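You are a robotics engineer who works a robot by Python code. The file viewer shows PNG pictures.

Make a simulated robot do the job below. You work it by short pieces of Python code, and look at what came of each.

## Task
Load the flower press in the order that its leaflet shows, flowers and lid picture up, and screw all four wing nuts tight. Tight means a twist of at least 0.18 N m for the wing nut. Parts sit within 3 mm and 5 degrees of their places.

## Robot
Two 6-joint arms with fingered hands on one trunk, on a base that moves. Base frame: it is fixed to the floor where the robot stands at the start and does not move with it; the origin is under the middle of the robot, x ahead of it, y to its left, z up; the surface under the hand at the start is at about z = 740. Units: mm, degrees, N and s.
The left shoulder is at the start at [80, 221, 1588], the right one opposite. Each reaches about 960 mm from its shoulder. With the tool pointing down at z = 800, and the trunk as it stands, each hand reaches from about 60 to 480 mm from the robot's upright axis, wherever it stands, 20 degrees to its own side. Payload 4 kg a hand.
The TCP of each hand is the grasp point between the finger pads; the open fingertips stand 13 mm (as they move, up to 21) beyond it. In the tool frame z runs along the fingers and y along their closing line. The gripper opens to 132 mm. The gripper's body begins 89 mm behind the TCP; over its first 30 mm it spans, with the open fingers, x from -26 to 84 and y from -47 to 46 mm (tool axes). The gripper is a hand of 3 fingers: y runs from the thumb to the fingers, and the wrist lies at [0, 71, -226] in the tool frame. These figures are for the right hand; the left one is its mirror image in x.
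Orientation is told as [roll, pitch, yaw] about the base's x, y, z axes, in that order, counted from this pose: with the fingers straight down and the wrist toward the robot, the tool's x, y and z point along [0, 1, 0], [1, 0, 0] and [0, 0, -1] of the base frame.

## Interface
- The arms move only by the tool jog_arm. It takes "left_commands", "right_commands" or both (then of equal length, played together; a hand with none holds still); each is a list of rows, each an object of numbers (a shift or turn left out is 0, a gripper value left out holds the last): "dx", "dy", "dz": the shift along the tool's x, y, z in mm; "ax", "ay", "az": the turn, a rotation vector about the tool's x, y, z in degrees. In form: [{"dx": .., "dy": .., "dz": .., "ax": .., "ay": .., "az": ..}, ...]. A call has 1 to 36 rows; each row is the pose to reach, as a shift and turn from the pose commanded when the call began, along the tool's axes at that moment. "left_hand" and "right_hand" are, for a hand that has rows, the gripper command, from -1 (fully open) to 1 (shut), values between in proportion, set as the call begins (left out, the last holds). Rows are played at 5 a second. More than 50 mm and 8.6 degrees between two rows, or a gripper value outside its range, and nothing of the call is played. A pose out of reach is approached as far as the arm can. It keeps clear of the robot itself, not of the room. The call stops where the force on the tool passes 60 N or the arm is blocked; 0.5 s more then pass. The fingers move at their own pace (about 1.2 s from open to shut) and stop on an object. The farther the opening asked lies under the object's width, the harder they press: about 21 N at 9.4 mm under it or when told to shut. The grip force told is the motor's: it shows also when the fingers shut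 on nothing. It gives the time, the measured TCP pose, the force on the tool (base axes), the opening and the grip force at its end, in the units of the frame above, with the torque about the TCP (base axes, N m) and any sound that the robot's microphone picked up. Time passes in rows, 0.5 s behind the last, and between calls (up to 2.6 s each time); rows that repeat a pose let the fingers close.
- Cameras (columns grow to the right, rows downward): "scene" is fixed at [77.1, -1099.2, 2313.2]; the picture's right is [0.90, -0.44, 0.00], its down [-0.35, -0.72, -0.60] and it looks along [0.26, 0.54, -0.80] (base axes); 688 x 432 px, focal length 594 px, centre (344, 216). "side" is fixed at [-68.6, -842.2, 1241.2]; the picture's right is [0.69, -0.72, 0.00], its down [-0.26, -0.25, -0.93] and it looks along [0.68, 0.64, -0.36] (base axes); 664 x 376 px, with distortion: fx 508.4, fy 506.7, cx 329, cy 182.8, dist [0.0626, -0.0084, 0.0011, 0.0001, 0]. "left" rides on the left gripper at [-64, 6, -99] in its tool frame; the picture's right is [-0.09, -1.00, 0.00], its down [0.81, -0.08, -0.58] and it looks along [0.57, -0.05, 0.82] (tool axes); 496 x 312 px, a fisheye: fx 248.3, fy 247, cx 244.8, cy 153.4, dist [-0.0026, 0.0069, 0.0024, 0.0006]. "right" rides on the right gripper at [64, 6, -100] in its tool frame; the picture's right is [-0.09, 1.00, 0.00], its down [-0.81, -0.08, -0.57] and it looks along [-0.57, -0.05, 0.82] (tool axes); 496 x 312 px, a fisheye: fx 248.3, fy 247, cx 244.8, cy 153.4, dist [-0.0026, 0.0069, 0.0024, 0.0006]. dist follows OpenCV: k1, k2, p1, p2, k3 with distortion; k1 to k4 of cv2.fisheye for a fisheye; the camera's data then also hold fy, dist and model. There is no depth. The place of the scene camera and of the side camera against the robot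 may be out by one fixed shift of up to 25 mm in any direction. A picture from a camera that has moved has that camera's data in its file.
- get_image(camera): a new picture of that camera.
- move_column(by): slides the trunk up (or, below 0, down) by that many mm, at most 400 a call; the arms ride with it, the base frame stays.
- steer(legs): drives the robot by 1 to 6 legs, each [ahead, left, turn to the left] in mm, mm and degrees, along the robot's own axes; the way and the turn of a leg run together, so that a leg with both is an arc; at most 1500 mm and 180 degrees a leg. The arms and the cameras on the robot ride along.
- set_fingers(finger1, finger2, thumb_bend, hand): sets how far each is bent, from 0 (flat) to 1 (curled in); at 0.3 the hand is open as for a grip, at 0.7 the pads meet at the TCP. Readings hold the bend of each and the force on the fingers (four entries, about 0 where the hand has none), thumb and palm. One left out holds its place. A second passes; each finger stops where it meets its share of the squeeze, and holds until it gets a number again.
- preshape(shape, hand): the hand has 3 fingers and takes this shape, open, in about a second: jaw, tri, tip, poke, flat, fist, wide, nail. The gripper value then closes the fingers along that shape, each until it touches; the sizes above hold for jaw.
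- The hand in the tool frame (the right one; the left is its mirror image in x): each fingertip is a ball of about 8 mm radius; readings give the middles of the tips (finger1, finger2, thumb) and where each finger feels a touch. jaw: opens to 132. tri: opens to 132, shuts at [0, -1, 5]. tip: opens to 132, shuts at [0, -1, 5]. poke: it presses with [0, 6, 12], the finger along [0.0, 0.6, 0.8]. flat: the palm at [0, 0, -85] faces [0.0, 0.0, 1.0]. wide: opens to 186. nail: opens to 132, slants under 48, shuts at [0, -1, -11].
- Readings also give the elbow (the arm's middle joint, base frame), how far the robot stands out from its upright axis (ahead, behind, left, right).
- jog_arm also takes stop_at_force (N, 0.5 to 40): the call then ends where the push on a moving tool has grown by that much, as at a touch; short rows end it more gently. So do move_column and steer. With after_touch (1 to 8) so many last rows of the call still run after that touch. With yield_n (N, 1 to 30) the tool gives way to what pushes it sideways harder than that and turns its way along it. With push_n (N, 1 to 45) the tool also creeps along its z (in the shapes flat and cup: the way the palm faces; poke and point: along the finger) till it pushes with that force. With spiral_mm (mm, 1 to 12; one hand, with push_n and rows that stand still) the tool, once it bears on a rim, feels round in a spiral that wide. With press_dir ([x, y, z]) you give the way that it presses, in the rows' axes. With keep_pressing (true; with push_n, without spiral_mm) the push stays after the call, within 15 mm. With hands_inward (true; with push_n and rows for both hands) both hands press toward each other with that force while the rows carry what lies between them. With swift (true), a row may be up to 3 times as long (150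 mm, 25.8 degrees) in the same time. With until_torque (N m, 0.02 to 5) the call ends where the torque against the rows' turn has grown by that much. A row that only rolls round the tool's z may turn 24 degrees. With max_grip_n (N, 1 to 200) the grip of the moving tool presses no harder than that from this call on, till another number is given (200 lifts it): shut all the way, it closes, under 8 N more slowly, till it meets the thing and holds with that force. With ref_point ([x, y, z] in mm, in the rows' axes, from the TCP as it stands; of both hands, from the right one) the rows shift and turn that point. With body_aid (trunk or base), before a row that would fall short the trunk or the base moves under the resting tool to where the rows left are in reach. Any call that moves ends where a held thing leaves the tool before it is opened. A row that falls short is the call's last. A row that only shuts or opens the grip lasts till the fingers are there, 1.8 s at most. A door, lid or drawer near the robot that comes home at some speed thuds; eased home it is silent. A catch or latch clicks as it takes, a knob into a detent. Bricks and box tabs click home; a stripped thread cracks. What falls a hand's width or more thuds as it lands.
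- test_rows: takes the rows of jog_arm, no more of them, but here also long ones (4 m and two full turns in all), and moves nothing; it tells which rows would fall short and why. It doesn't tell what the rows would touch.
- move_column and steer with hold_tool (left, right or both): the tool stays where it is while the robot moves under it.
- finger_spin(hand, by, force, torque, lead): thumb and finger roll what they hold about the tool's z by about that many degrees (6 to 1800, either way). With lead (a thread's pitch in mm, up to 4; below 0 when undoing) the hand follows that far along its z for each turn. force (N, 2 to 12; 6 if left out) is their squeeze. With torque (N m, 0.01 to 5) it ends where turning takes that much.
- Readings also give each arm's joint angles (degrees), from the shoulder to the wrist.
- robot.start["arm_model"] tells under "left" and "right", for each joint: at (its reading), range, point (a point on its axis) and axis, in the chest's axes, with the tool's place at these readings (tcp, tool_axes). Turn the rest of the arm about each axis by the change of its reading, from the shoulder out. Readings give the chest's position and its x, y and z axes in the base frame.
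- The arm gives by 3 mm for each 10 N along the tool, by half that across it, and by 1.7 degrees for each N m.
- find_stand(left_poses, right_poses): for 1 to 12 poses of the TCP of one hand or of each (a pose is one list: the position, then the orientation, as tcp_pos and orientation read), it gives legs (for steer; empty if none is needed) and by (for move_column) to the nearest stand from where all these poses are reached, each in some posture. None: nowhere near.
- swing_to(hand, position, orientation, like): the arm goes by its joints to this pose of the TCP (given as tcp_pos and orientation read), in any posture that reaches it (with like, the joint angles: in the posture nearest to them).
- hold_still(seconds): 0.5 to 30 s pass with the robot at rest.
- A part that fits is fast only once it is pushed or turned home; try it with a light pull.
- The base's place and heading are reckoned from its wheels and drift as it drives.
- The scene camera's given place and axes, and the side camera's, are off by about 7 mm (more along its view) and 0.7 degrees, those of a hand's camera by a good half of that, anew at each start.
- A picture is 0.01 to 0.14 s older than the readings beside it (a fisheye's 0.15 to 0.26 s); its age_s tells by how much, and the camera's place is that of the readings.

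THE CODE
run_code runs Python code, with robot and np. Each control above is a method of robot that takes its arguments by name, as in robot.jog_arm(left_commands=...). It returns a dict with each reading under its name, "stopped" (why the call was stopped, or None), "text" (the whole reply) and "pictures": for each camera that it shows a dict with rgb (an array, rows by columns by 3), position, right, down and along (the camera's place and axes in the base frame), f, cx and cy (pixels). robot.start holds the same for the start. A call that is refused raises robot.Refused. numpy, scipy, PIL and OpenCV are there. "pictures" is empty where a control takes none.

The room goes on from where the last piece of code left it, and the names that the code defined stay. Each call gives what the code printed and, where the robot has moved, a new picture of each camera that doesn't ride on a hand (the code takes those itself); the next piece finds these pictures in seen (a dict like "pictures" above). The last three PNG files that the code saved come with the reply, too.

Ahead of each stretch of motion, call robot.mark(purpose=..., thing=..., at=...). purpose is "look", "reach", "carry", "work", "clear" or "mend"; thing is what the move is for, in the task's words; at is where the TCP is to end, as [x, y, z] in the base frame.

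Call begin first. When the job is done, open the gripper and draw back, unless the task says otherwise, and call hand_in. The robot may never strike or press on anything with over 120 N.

Request:
begin()

```text
The code runs in /workdir/runs/start0.
t: 0.0
left_tcp_pos: [579.8, 354.4, 953.4]
left_orientation: [-0.1, 0.2, 0.0]
left_ft_force: [-0.4, 0.1, -0.2]
left_wrist_torque: [-0.01, -0.04, -0.02]
left_opening: 132.0
left_finger_force: 0.0
left_shape: jaw
left_bend: [0.3, 0.3, 0.3]
left_finger forces: [0.0, 0.0, 0.1, 0.0, 0.0, 0.0]
left_fingertips: [[-12.4, 73.8, 5.4], [11.6, 74.4, 5.0], [-0.5, -74.6, 3.9]]
left_joint angles: [13.3, 39.7, 0.0, 32.4, -9.1, -110.9, -13.5]
left_elbow: [340.6, 285.4, 1323.7]
right_tcp_pos: [566.0, -29.8, 978.3]
right_orientation: [-0.1, 0.1, 0.0]
right_ft_force: [0.4, 0.4, 0.1]
right_wrist_torque: [0.03, 0.03, 0.0]
right_opening: 132.1
right_finger_force: 0.1
right_shape: jaw
right_bend: [0.3, 0.3, 0.3]
right_finger forces: [0.0, 0.0, 0.1, 0.0, 0.0, 0.0]
right_fingertips: [[12.5, 73.8, 5.4], [-12.1, 74.2, 5.1], [-0.3, -75.6, 3.9]]
right_joint angles: [-19.0, 37.7, 0.0, 40.4, 13.4, -115.8, 20.7]
right_elbow: [324.3, -136.0, 1315.5]
trunk travel left (down, up): [-840.0, 0.0]
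robot x, y, heading: [0.5, -2.1, -0.0]
stands out: [712.0, 290.0, 403.0, 310.0]
chest position: [5.5, 2.1, 1585.8]
chest axes: [[1.0, 0.0, -0.0034], [0.0, 1.0, -0.0009], [0.0034, 0.0009, 1.0]]
at 0 s; pictures: scene, side
```

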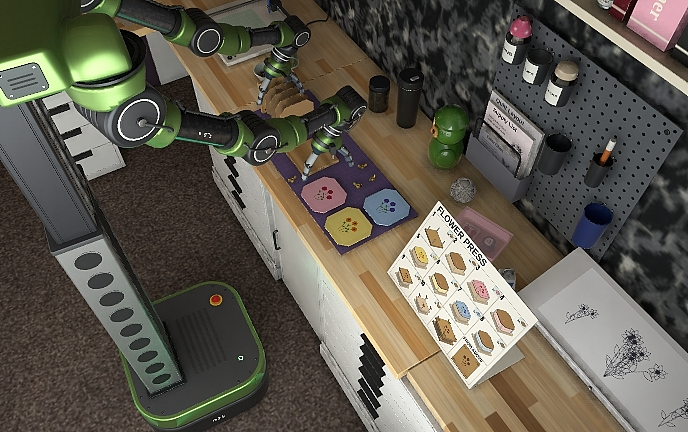

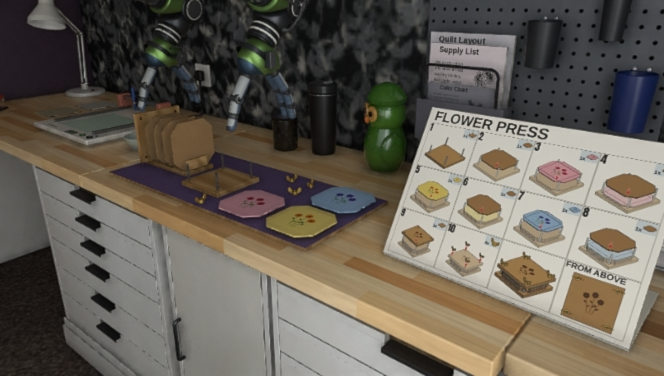

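```python
from PIL import Image
import cv2, json
print(robot.start.keys())
P = robot.start['pictures']
for k,v in P.items():
    print(k,{a:(b if a!='rgb' else b.shape) for a,b in v.items()})
def save(rgb,name,box=None,scale=1):
    im=Image.fromarray(np.asarray(rgb).astype(np.uint8))
    if box: im=im.crop(box)
    if scale!=1: im=im.resize((int(im.width*scale),int(im.height*scale)),Image.LANCZOS)
    im.save(name)
L=robot.get_image(camera='left'); R=robot.get_image(camera='right')
print(L.keys())
print(L['text'])
print(robot.start['arm_model'])
save(P['side']['rgb'],'leaf.png',(380,90,664,350),4)
save(L['pictures']['left']['rgb'],'l.png',None,2.5)
save(R['pictures']['right']['rgb'],'r.png',None,2.5)
```

```text
dict_keys(['stopped', 'text', 't', 'left_tcp_pos', 'left_orientation', 'left_ft_force', 'left_wrist_torque', 'left_opening', 'left_finger_force', 'left_shape', 'left_bend', 'left_finger forces', 'left_fingertips', 'left_joint angles', 'left_elbow', 'right_tcp_pos', 'right_orientation', 'right_ft_force', 'right_wrist_torque', 'right_opening', 'right_finger_force', 'right_shape', 'right_bend', 'right_finger forces', 'right_fingertips', 'right_joint angles', 'right_elbow', 'trunk travel left (down, up)', 'robot x, y, heading', 'stands out', 'chest position', 'chest axes', 'pictures', 'arm_model'])
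scene {'position': array([   77.1, -1099.2,  2313.2]), 'right': array([ 0.8969, -0.4423,  0.    ]), 'down': array([-0.3543, -0.7183, -0.5987]), 'along': array([ 0.2648,  0.537 , -0.801 ]), 'f': 593.5, 'cx': 344.0, 'cy': 216.0, 'age_s': 0.045, 'rgb': (432, 688, 3)}
right {'position': array([ 572.6,   34.4, 1078.5]), 'right': array([ 0.9957, -0.0927, -0.    ]), 'down': array([-0.0758, -0.8143,  0.5756]), 'along': array([-0.0534, -0.5731, -0.8178]), 'f': 248.3, 'cx': 244.8, 'cy': 153.4, 'fy': 247.0, 'dist': array([-0.0026,  0.0069,  0.0024,  0.0006]), 'model': 'fisheye', 'age_s': 0.179, 'rgb': (312, 496, 3)}
left {'position': array([ 584.3,  291.1, 1053. ]), 'right': array([-9.957e-01, -9.260e-02,  9.000e-04]), 'down': array([-0.0753,  0.8148,  0.5749]), 'along': array([-0.054 ,  0.5723, -0.8183]), 'f': 248.3, 'cx': 244.8, 'cy': 153.4, 'fy': 247.0, 'dist': array([-0.0026,  0.0069,  0.0024,  0.0006]), 'model': 'fisheye', 'age_s': 0.174, 'rgb': (312, 496, 3)}
side {'position': array([ -68.6, -842.2, 1241.2]), 'right': array([ 0.6902, -0.7236,  0.    ]), 'down': array([-0.2592, -0.2473, -0.9336]), 'along': array([ 0.6756,  0.6444, -0.3582]), 'f': 508.4, 'cx': 329.0, 'cy': 182.8, 'fy': 506.7, 'dist': array([ 0.0626, -0.0084,  0.0011,  0.0001,  0.    ]), 'model': 'radial', 'age_s': 0.046, 'rgb': (376, 664, 3)}
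dict_keys(['stopped', 'text', 'taken', 'pictures'])
taken
{'left': {'at': [13.31, 39.71, 0.0, 32.36, -9.08, -110.93, -13.55], 'range': [[-107.0, 107.0], [-66.0, 124.0], [0.0, 0.0], [2.0, 147.0], [-164.0, 164.0], [-115.0, 115.0], [-172.0, 172.0]], 'point': [[74.2, 219.3, 104.2], [74.5, 219.4, 0.6], [144.8, 236.0, -85.7], [337.0, 281.5, -262.7], [427.2, 302.8, -332.1], [642.8, 353.8, -403.0], [598.1, 353.8, -456.8]], 'axis': [[-0.0034, -0.0009, 1.0], [0.2301, -0.9732, -0.0001], [0.0, 0.0, 0.0], [0.2301, -0.9732, -0.0001], [-0.9269, -0.2192, 0.3045], [0.1805, -0.972, -0.1504], [0.6384, -0.0005, 0.7697]], 'slides': [False, False, False, False, False, False, False], 'tcp': [573.4, 354.0, -629.0], 'tool_axes': [[-0.0002, 1.0, 0.0008], [1.0, 0.0002, 0.0057], [0.0057, 0.0008, -1.0]]}, 'right': {'at': [-18.98, 37.7, 0.0, 40.39, 13.39, -115.81, 20.71], 'range': [[-107.0, 107.0], [-66.0, 124.0], [0.0, 0.0], [2.0, 147.0], [-164.0, 164.0], [-115.0, 115.0], [-172.0, 172.0]], 'point': [[74.2, -222.4, 103.8], [74.5, -222.3, 0.2], [139.9, -199.8, -88.6], [320.7, -137.7, -272.3], [414.8, -105.3, -331.7], [630.2, -31.3, -378.9], [585.4, -31.2, -432.7]], 'axis': [[0.0034, 0.0009, -1.0], [0.3253, -0.9456, 0.0003], [0.0, 0.0, 0.0], [0.3253, -0.9456, 0.0003], [0.926, 0.3185, -0.2028], [0.272, -0.9352, -0.2266], [-0.6388, 0.0006, -0.7694]], 'slides': [False, False, False, False, False, False, False], 'tcp': [560.6, -31.1, -604.8], 'tool_axes': [[0.0001, 1.0, 0.0007], [1.0, -0.0001, 0.0052], [0.0052, 0.0007, -1.0]]}}
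at 0 s; pictures: leaf.png, l.png, r.png
```

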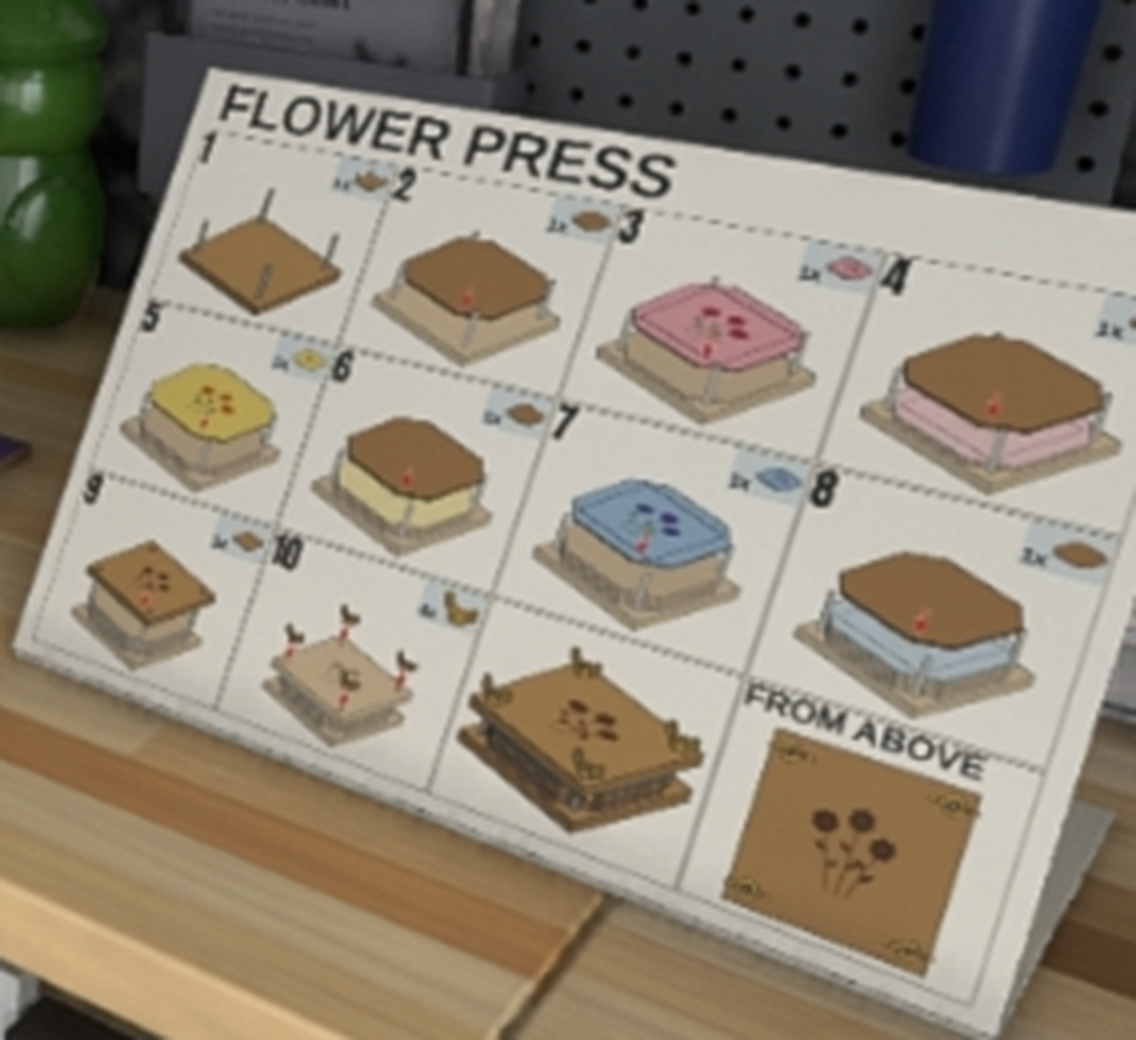

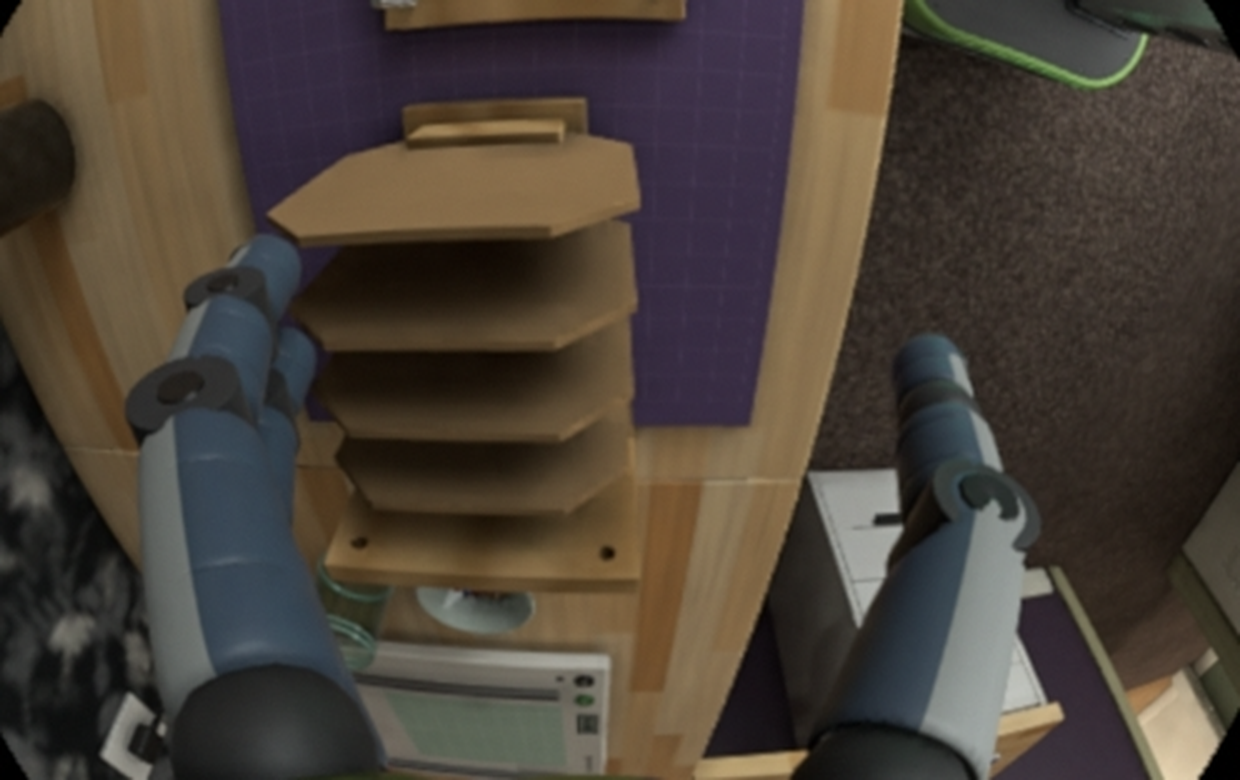

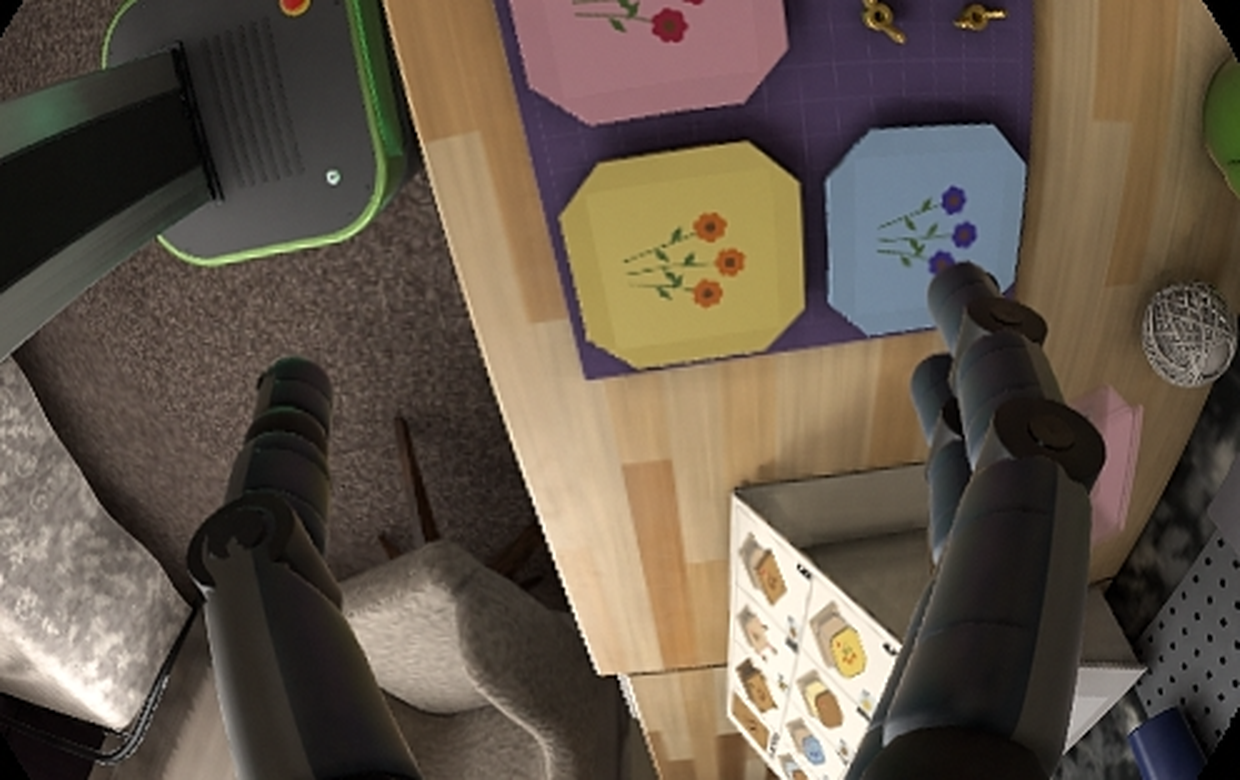

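```python
def avg(cam,n=8):
    ims=[robot.get_image(camera=cam)['pictures'][cam] for i in range(n)]
    d=dict(ims[-1]); d['rgb']=np.mean([i['rgb'].astype(float) for i in ims],0)
    return d
S0=avg('side'); C0=avg('scene'); L0=avg('left'); R0=avg('right')
save(S0['rgb'],'a.png',(100,90,280,220),7)
save(S0['rgb'],'b.png',(200,150,400,260),7)
save(C0['rgb'],'c.png',(240,60,430,260),6)
```

```text
at 0 s; pictures: a.png, b.png, c.png
```

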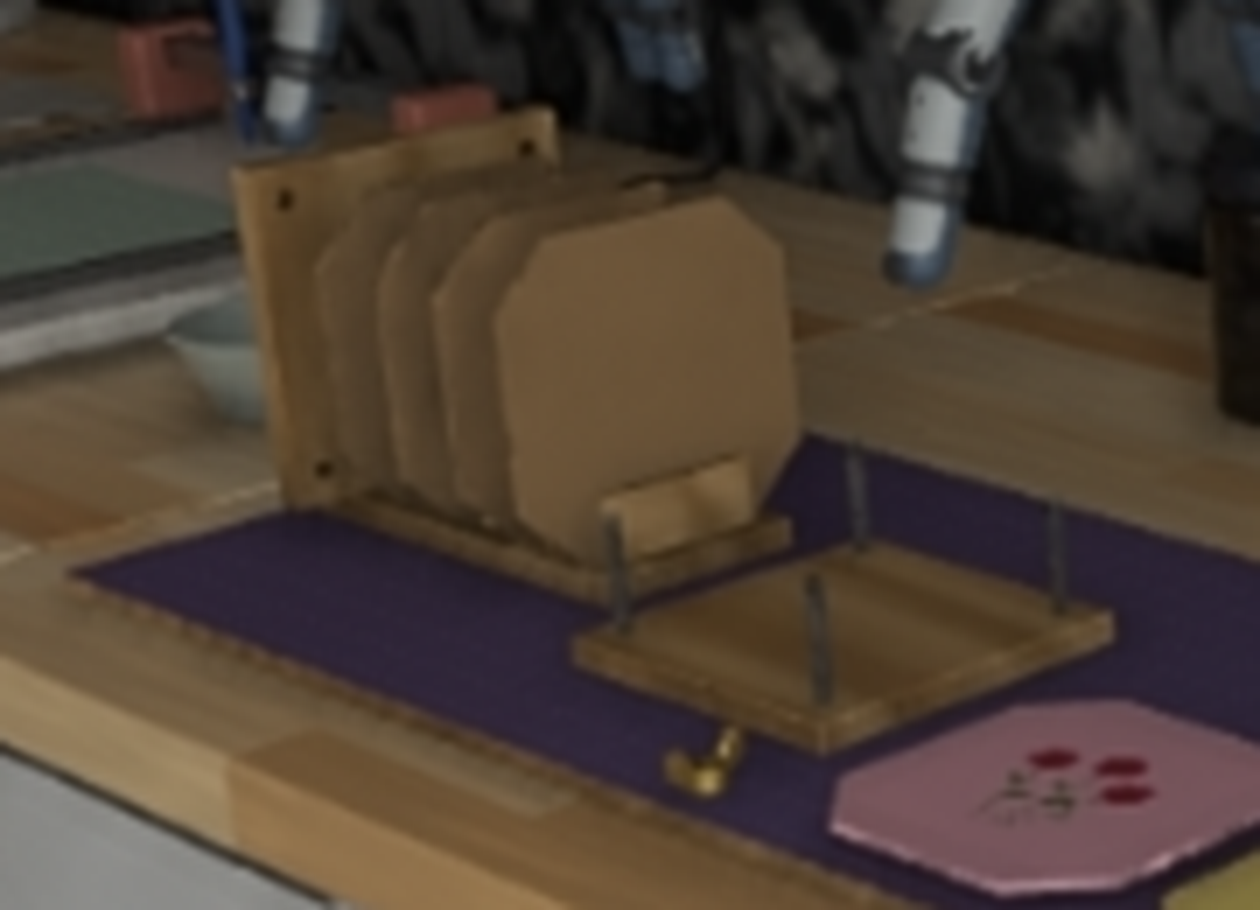

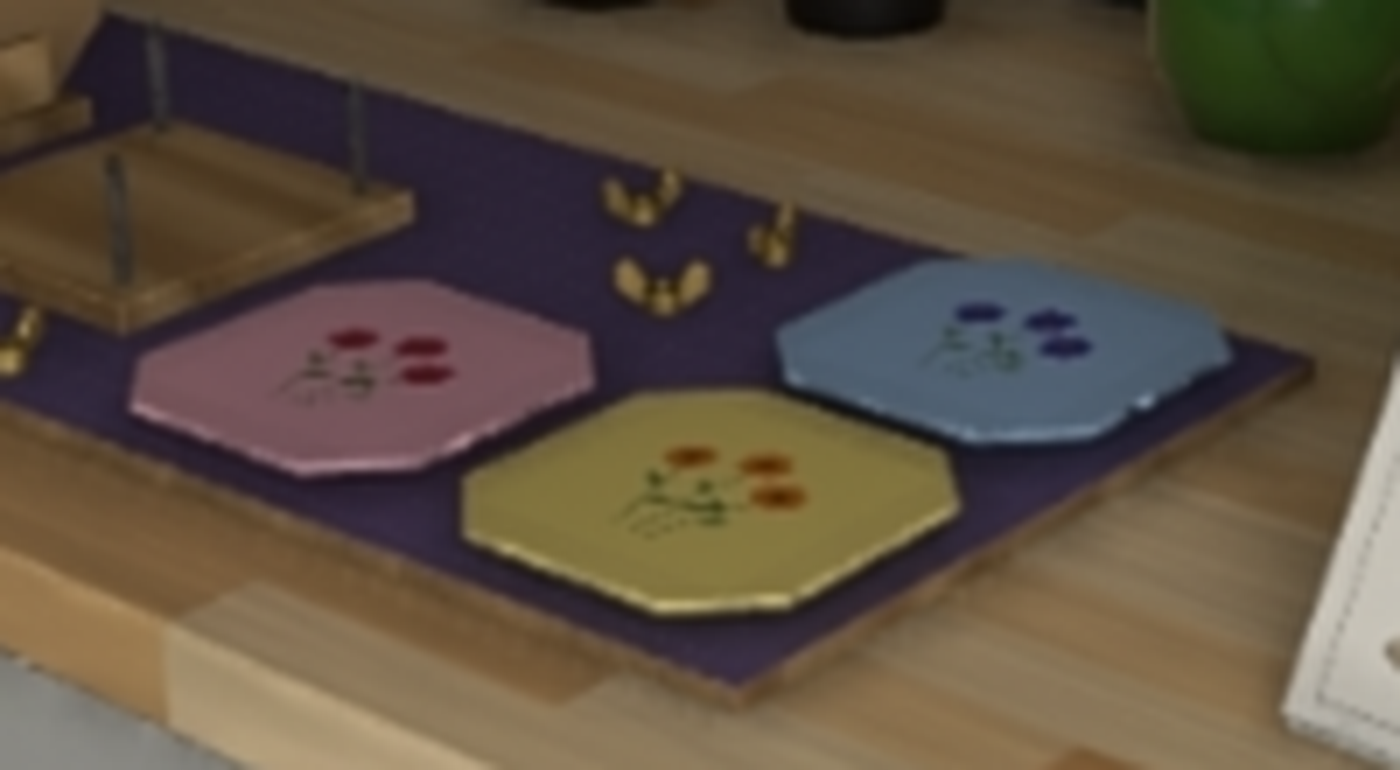

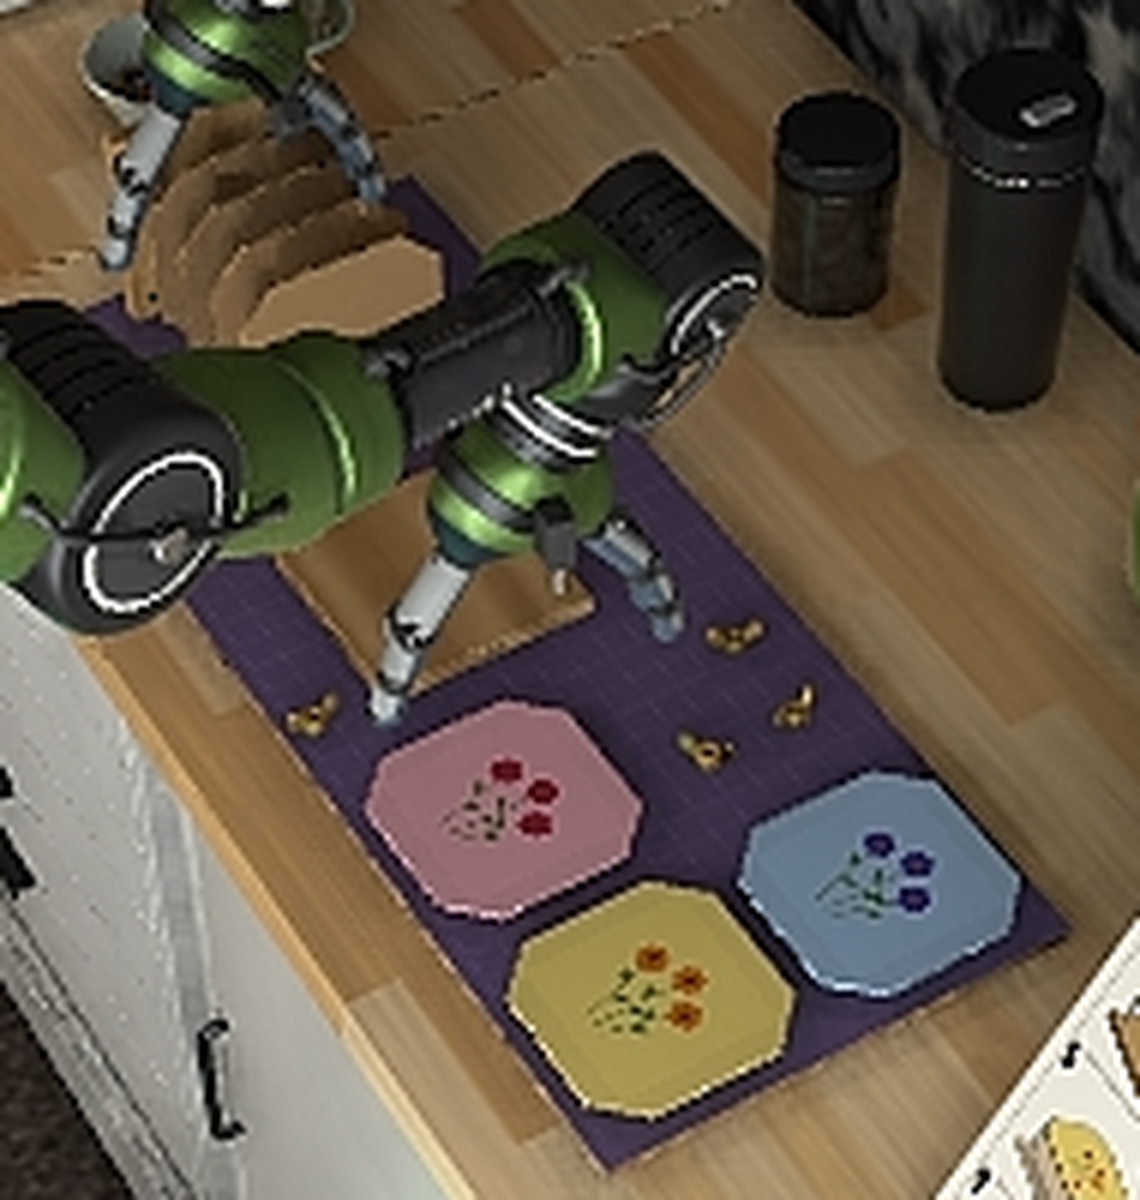

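```python
from scipy.spatial.transform import Rotation as Rot
from scipy.optimize import least_squares
np.set_printoptions(precision=2,suppress=True,linewidth=160)
def camR(c):
    M=np.array([c['right'],c['down'],c['along']],float)
    U,s,Vt=np.linalg.svd(M); return U@Vt
def proj(c,X):
    X=np.atleast_2d(np.array(X,float)); p=(X-c['position'])@camR(c).T
    fx=c['f']; fy=c.get('fy',fx); m=c.get('model')
    if m=='fisheye':
        r=np.hypot(p[:,0],p[:,1]); th=np.arctan2(r,p[:,2]); k=c['dist']
        td=th*(1+k[0]*th**2+k[1]*th**4+k[2]*th**6+k[3]*th**8)
        x=p[:,0]/np.maximum(r,1e-9)*td; y=p[:,1]/np.maximum(r,1e-9)*td
    else:
        x=p[:,0]/p[:,2]; y=p[:,1]/p[:,2]
        if m=='radial':
            k1,k2,p1,p2,k3=c['dist']; r2=x*x+y*y; q=1+k1*r2+k2*r2**2+k3*r2**3
            x,y=x*q+2*p1*x*y+p2*(r2+2*x*x), y*q+p1*(r2+2*y*y)+2*p2*x*y
    return np.stack([fx*x+c['cx'],fy*y+c['cy']],1)
def ray(c,uv):
    uv=np.atleast_2d(np.array(uv,float)); fx=c['f']; fy=c.get('fy',fx); m=c.get('model')
    x=(uv[:,0]-c['cx'])/fx; y=(uv[:,1]-c['cy'])/fy
    if m=='fisheye':
        td=np.hypot(x,y); th=td.copy(); k=c['dist']
        for i in range(20): th=td/(1+k[0]*th**2+k[1]*th**4+k[2]*th**6+k[3]*th**8)
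        d=np.stack([np.sin(th)*x/np.maximum(td,1e-9),np.sin(th)*y/np.maximum(td,1e-9),np.cos(th)],1)
    else:
        if m=='radial':
            k1,k2,p1,p2,k3=c['dist']; x0,y0=x.copy(),y.copy()
            for i in range(20):
                r2=x*x+y*y; q=1+k1*r2+k2*r2**2+k3*r2**3
                x,y=(x0-(2*p1*x*y+p2*(r2+2*x*x)))/q,(y0-(p1*(r2+2*y*y)+2*p2*x*y))/q
        d=np.stack([x,y,np.ones_like(x)],1); d/=np.linalg.norm(d,axis=1)[:,None]
    return d@camR(c)
def onz(c,uv,z):
    d=ray(c,uv); t=(z-c['position'][2])/d[:,2]; return c['position']+d*t[:,None]
def tri(obs):
    A=np.zeros((3,3)); b=np.zeros(3)
    for c,uv in obs:
        d=ray(c,uv)[0]; M=np.eye(3)-np.outer(d,d); A+=M; b+=M@c['position']
    X=np.linalg.solve(A,b)
    return X,[np.round(proj(c,X)[0]-uv,1) for c,uv in obs]
def crop(c,name,box,scale,pts=None,grid=10,gain=1.0):
    # coordinates: pixel centres at integer+0.5 (continuous)
    rgb=np.clip(np.asarray(c['rgb'],float)*gain,0,255).astype(np.uint8)
    im=Image.fromarray(rgb).crop(box); im=im.resize((im.width*scale,im.height*scale),Image.BICUBIC)
    from PIL import ImageDraw
    d=ImageDraw.Draw(im)
    if grid:
        for u in range((box[0]//grid+1)*grid,box[2],grid):
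            d.line([((u-box[0])*scale,0),((u-box[0])*scale,8)],fill=(255,255,0)); d.text(((u-box[0])*scale+2,8),str(u),fill=(255,255,0))
        for v in range((box[1]//grid+1)*grid,box[3],grid):
            d.line([(0,(v-box[1])*scale),(8,(v-box[1])*scale)],fill=(255,255,0)); d.text((10,(v-box[1])*scale-5),str(v),fill=(255,255,0))
    if pts is not None:
        for u,v in pts:
            x=(u-box[0])*scale; y=(v-box[1])*scale
            d.line([(x-4,y),(x+4,y)],fill=(0,255,255)); d.line([(x,y-4),(x,y+4)],fill=(0,255,255))
    im.save(name)
crop(R0,'a.png',(190,0,430,170),6)
crop(L0,'b.png',(90,0,290,250),5,gain=1.4)
crop(S0,'c.png',(205,175,385,250),8,gain=1.6)
```

```text
at 0 s; pictures: a.png, b.png, c.png
```

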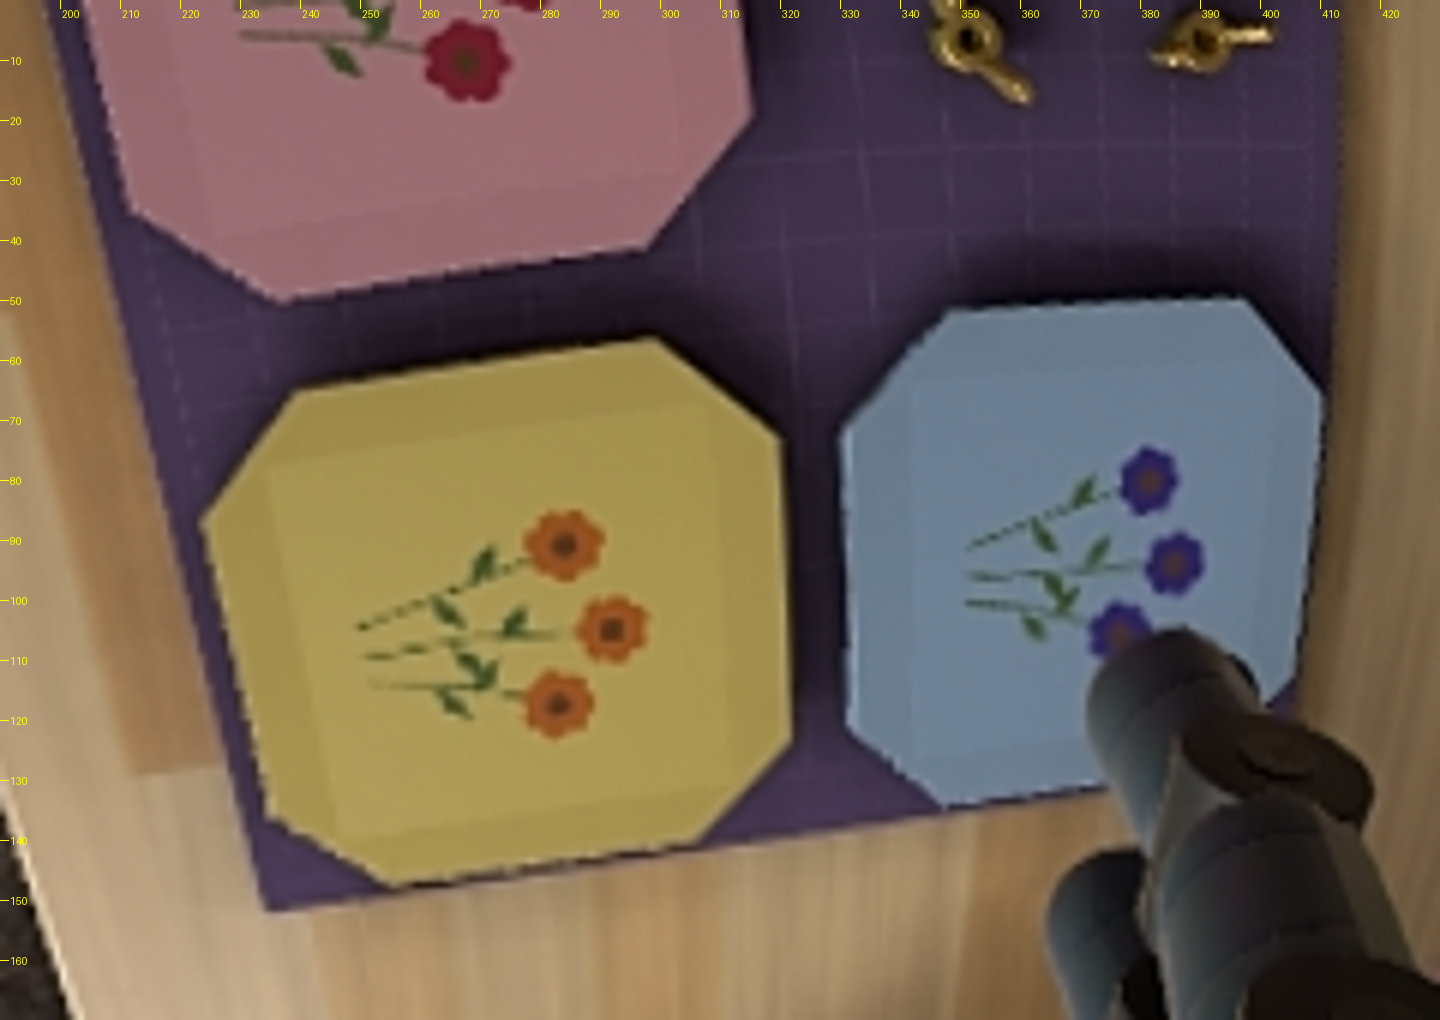

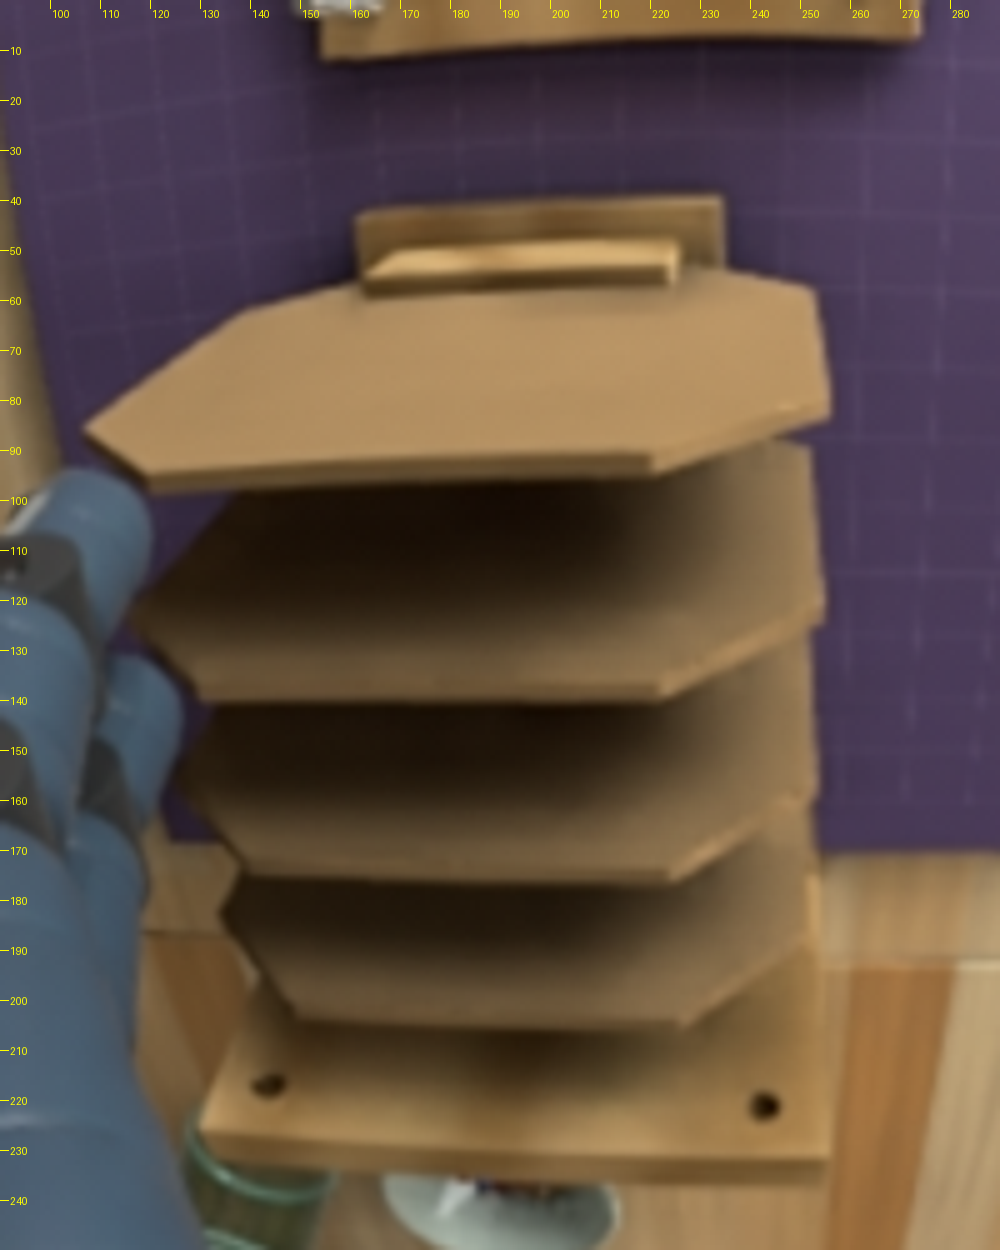

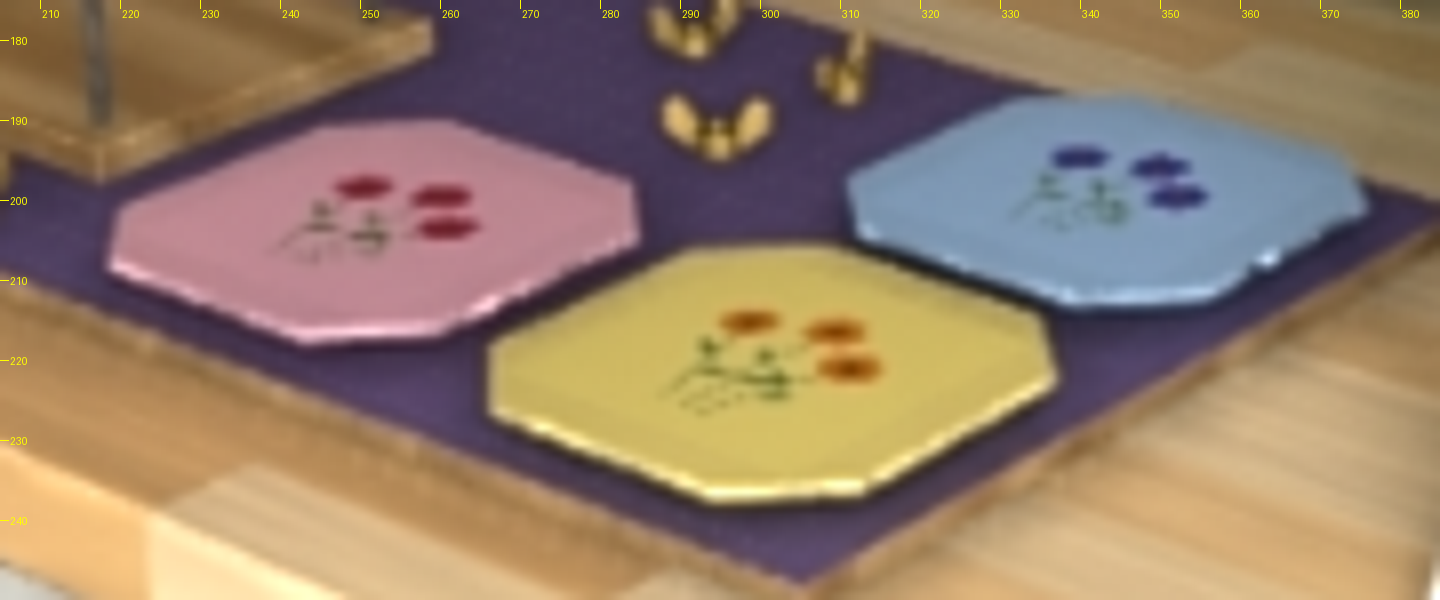

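```python
pts={
'yf1':[(R0,(284,90.8)),(S0,(298.75,215.1)),(C0,(348.7,219.7))],
'yf2':[(R0,(292,105)),(S0,(309.4,216.4)),(C0,(354.7,223.2))],
'yf3':[(R0,(283.2,117.5)),(S0,(311.1,221)),(C0,(353.8,229.2))],
'bf1':[(R0,(381.5,80.2)),(S0,(340,194.6)),(C0,(386.5,201))],
'bf2':[(R0,(385.8,93.8)),(S0,(350,195.75)),(C0,(392.8,203.8))],
'pf3':[(R0,(267.8,10.3)),(S0,(260.9,203.4)),(C0,(329.3,197.3))],
'mat':[(R0,(234.2,151.8)),(S0,(305.4,247.9)),(C0,(341.3,254.7))],
}
for k,o in pts.items():
    print(k,*tri(o)); print('   RS',tri(o[:2])[0],'RC',tri([o[0],o[2]])[0],'SC',tri(o[1:])[0])
Y=[(239.7,65.3),(299.5,56.2),(320.2,73),(322.2,123.7),(305.8,140.3),(255,147.7),(234.7,136.3),(223.3,87.2)]
print(onz(R0,Y,750))
crop(S0,'a.png',(125,98,225,185),12,gain=1.8)
crop(S0,'b.png',(170,140,270,215),12,gain=1.8)
crop(S0,'c.png',(395,105,664,345),5,gain=1.2,grid=0)
```

```text
yf1 [608.75 -88.14 773.02] [array([-3.2,  3.1]), array([-5.5,  2. ]), array([ 4.5, -1.4])]
   RS [617.99 -88.06 772.33] RC [604.66 -83.68 767.64] SC [ 591.88 -109.73  793.41]
yf2 [ 619.58 -109.76  773.18] [array([-2.9,  3.1]), array([-5.7,  2. ]), array([ 4.5, -1.3])]
   RS [ 628.91 -110.08  772.06] RC [ 615.24 -105.06  768.83] SC [ 602.52 -130.97  793.75]
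yf3 [ 606.89 -128.6   772.12] [array([-3.1,  3. ]), array([-5.6,  2.2]), array([ 4.6, -1.4])]
   RS [ 616.21 -128.67  771.48] RC [ 602.72 -124.2   767.11] SC [ 589.22 -150.18  793.75]
bf1 [751.69 -76.9  776.18] [array([-1.3,  4. ]), array([-5.8,  1.7]), array([ 3.8, -1.1])]
   RS [763.22 -77.04 772.18] RC [746.04 -71.29 774.7 ] SC [734.48 -97.99 795.13]
bf2 [763.65 -97.68 775.93] [array([-0.7,  3.7]), array([-6. ,  1.5]), array([ 3.8, -0.7])]
   RS [774.91 -98.82 771.48] RC [757.42 -91.72 775.57] SC [ 747.74 -116.83  793.88]
pf3 [592.02  19.72 776.06] [array([-5.1,  2.3]), array([-5. ,  1.1]), array([ 4.7, -1.2])]
   RS [601.49  19.77 775.12] RC [588.57  25.07 768.79] SC [577.34   0.23 792.24]
mat [ 531.4  -190.06  758.58] [array([-2.2,  2.7]), array([-5.9,  2.9]), array([ 4.4, -1.3])]
   RS [ 540.11 -189.33  759.03] RC [ 526.85 -186.6   752.11] SC [ 514.93 -211.19  782.5 ]
[[ 557.8   -50.75  750.  ]
 [ 638.94  -43.26  750.  ]
 [ 668.45  -68.52  750.  ]
 [ 675.48 -150.72  750.  ]
 [ 650.25 -179.28  750.  ]
 [ 568.37 -186.2   750.  ]
 [ 538.63 -162.01  750.  ]
 [ 531.86  -80.21  750.  ]]
at 0 s; pictures: a.png, b.png, c.png
```

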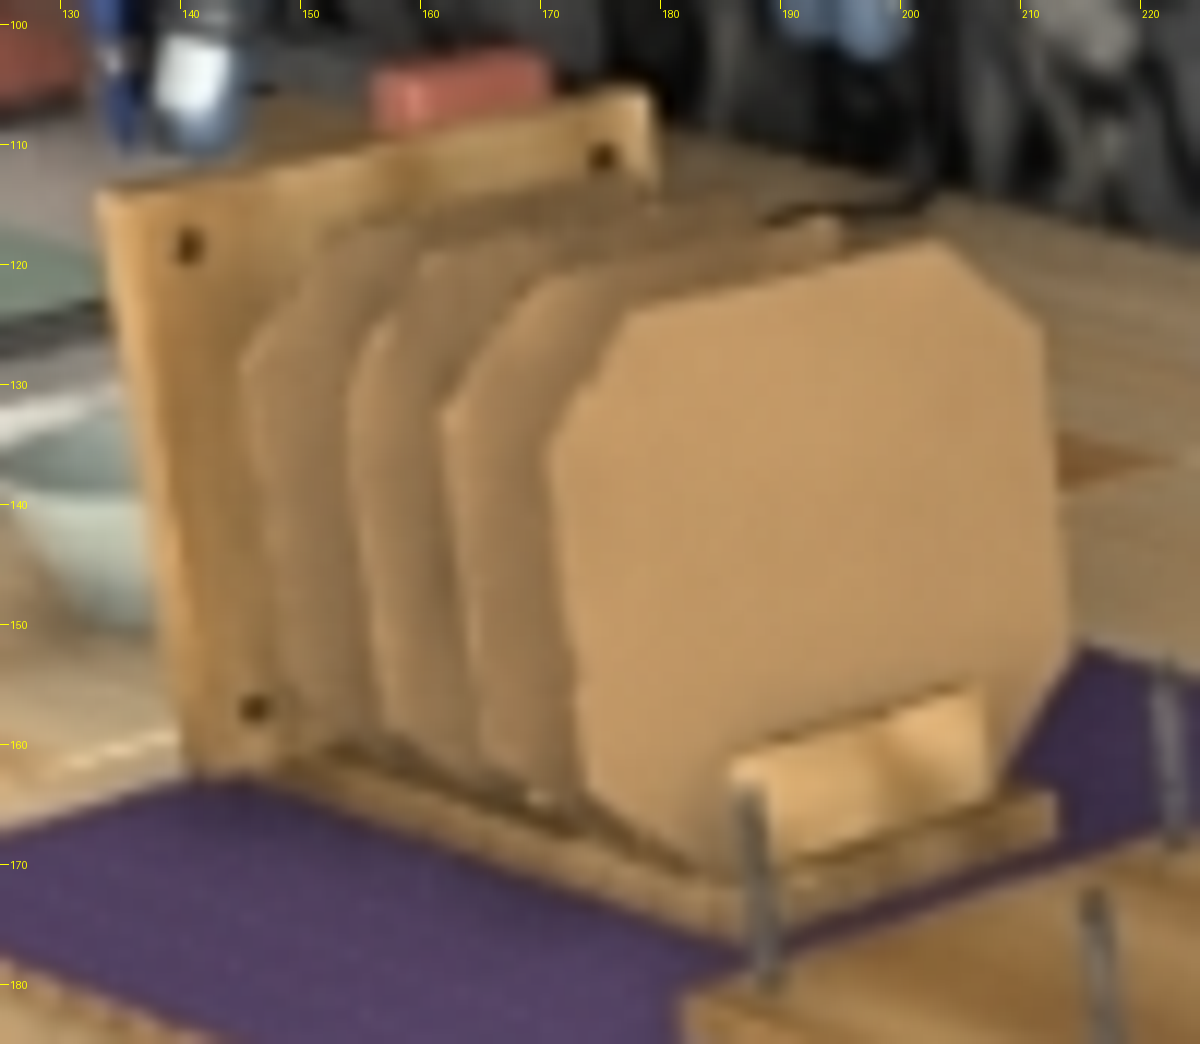

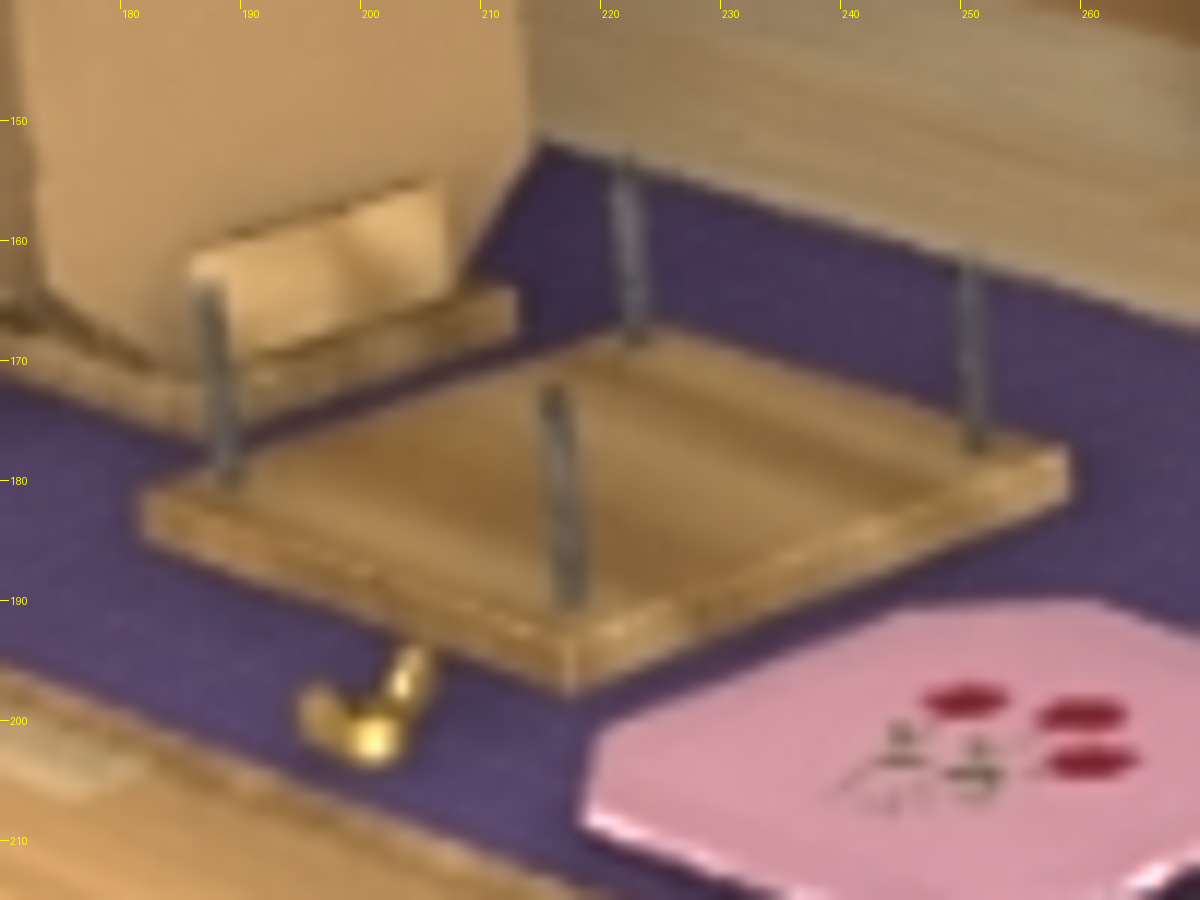

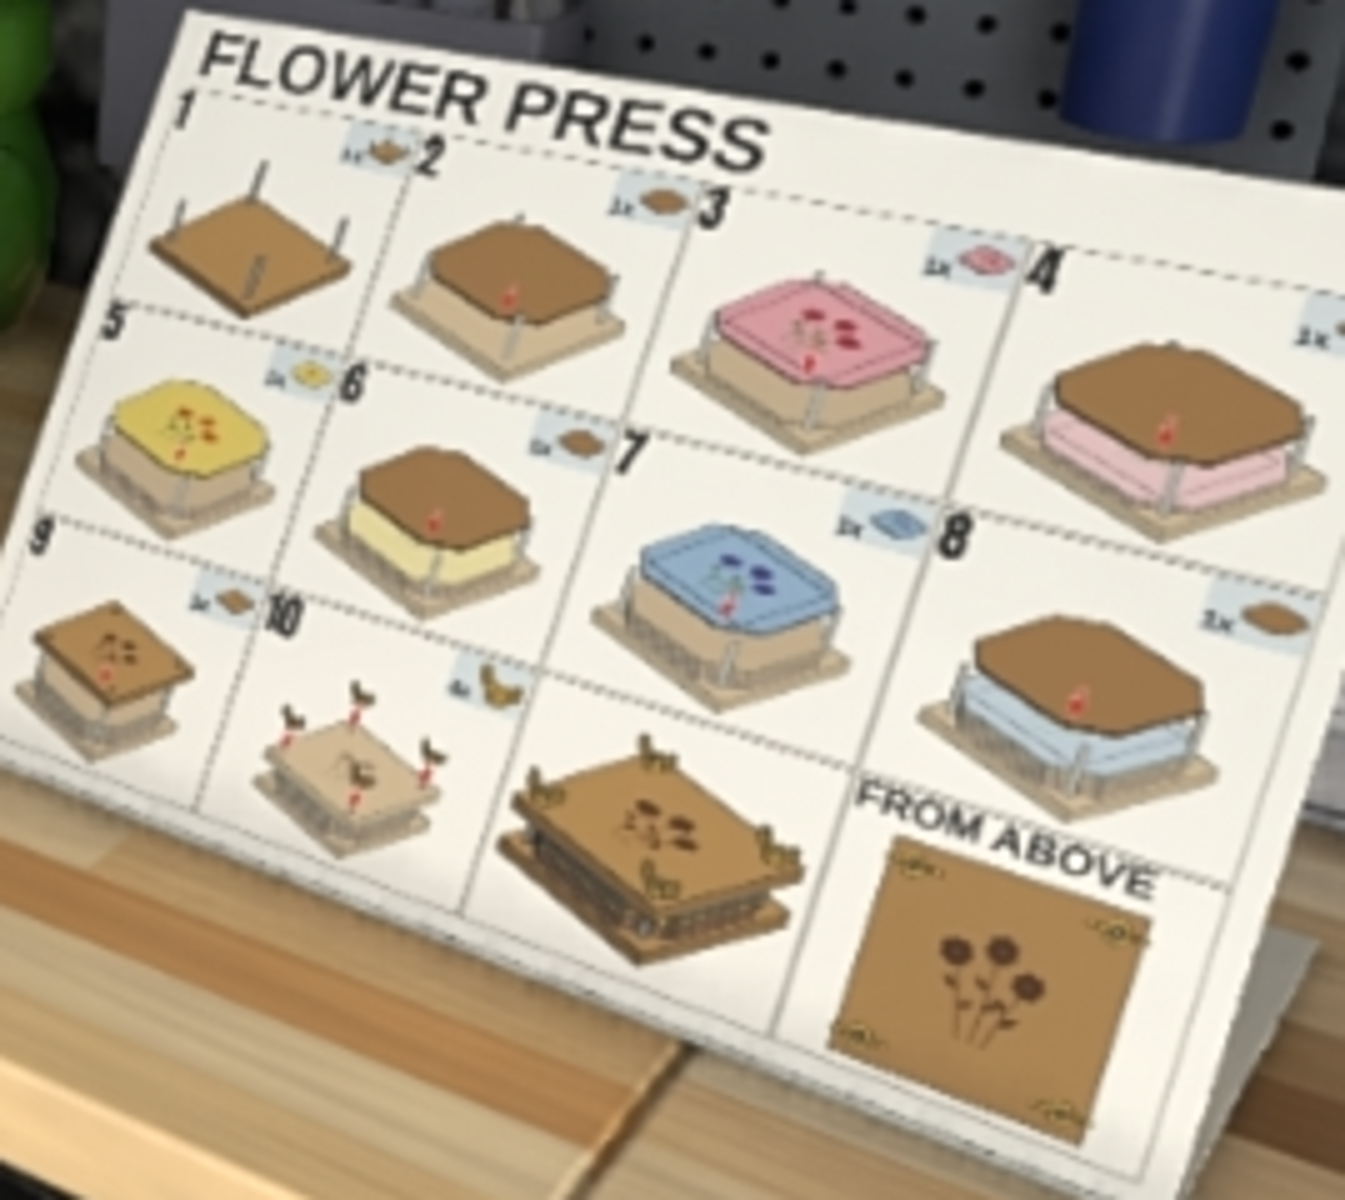

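```python
R_0=np.array([[0,1,0],[1,0,0],[0,0,-1.]]).T
def Rof(o): return Rot.from_euler('xyz',o,degrees=True).as_matrix()@R_0
def oof(R): return Rot.from_matrix(R@R_0.T).as_euler('xyz',degrees=True)
st=robot.start
tips={h:np.array(st[h+'_tcp_pos'])+np.array(st[h+'_fingertips'])@Rof(st[h+'_orientation']).T for h in('left','right')}
print(tips)
allt=np.vstack([tips['left'],tips['right']])
print(proj(S0,allt),proj(C0,allt),proj(R0,tips['right']),proj(L0,tips['left']))
crop(S0,'a.png',(125,10,315,145),7,pts=proj(S0,allt),gain=1.8)
crop(C0,'b.png',(245,60,375,195),8,pts=proj(C0,allt),gain=1.3)
crop(R0,'c.png',(60,80,460,312),3,pts=proj(R0,tips['right']),gain=1.6,grid=20)
```

```text
{'left': array([[653.58, 341.99, 947.76],
       [654.18, 365.99, 948.12],
       [505.19, 353.89, 949.76]]), 'right': array([[639.79, -17.31, 972.75],
       [640.19, -41.91, 973.09],
       [490.39, -30.11, 974.53]])}
[[193.91 105.45]
 [189.09 103.93]
 [138.25 113.08]
 [279.32 120.01]
 [287.05 121.75]
 [225.74 133.5 ]] [[308.63  92.02]
 [305.91  87.64]
 [266.67 102.67]
 [352.61 158.75]
 [356.4  164.07]
 [309.47 177.83]] [[384.13 107.29]
 [376.88 146.94]
 [110.57 151.49]] [[101.25 106.48]
 [108.25 145.37]
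 [376.09 149.41]]
at 0 s; pictures: a.png, b.png, c.png
```

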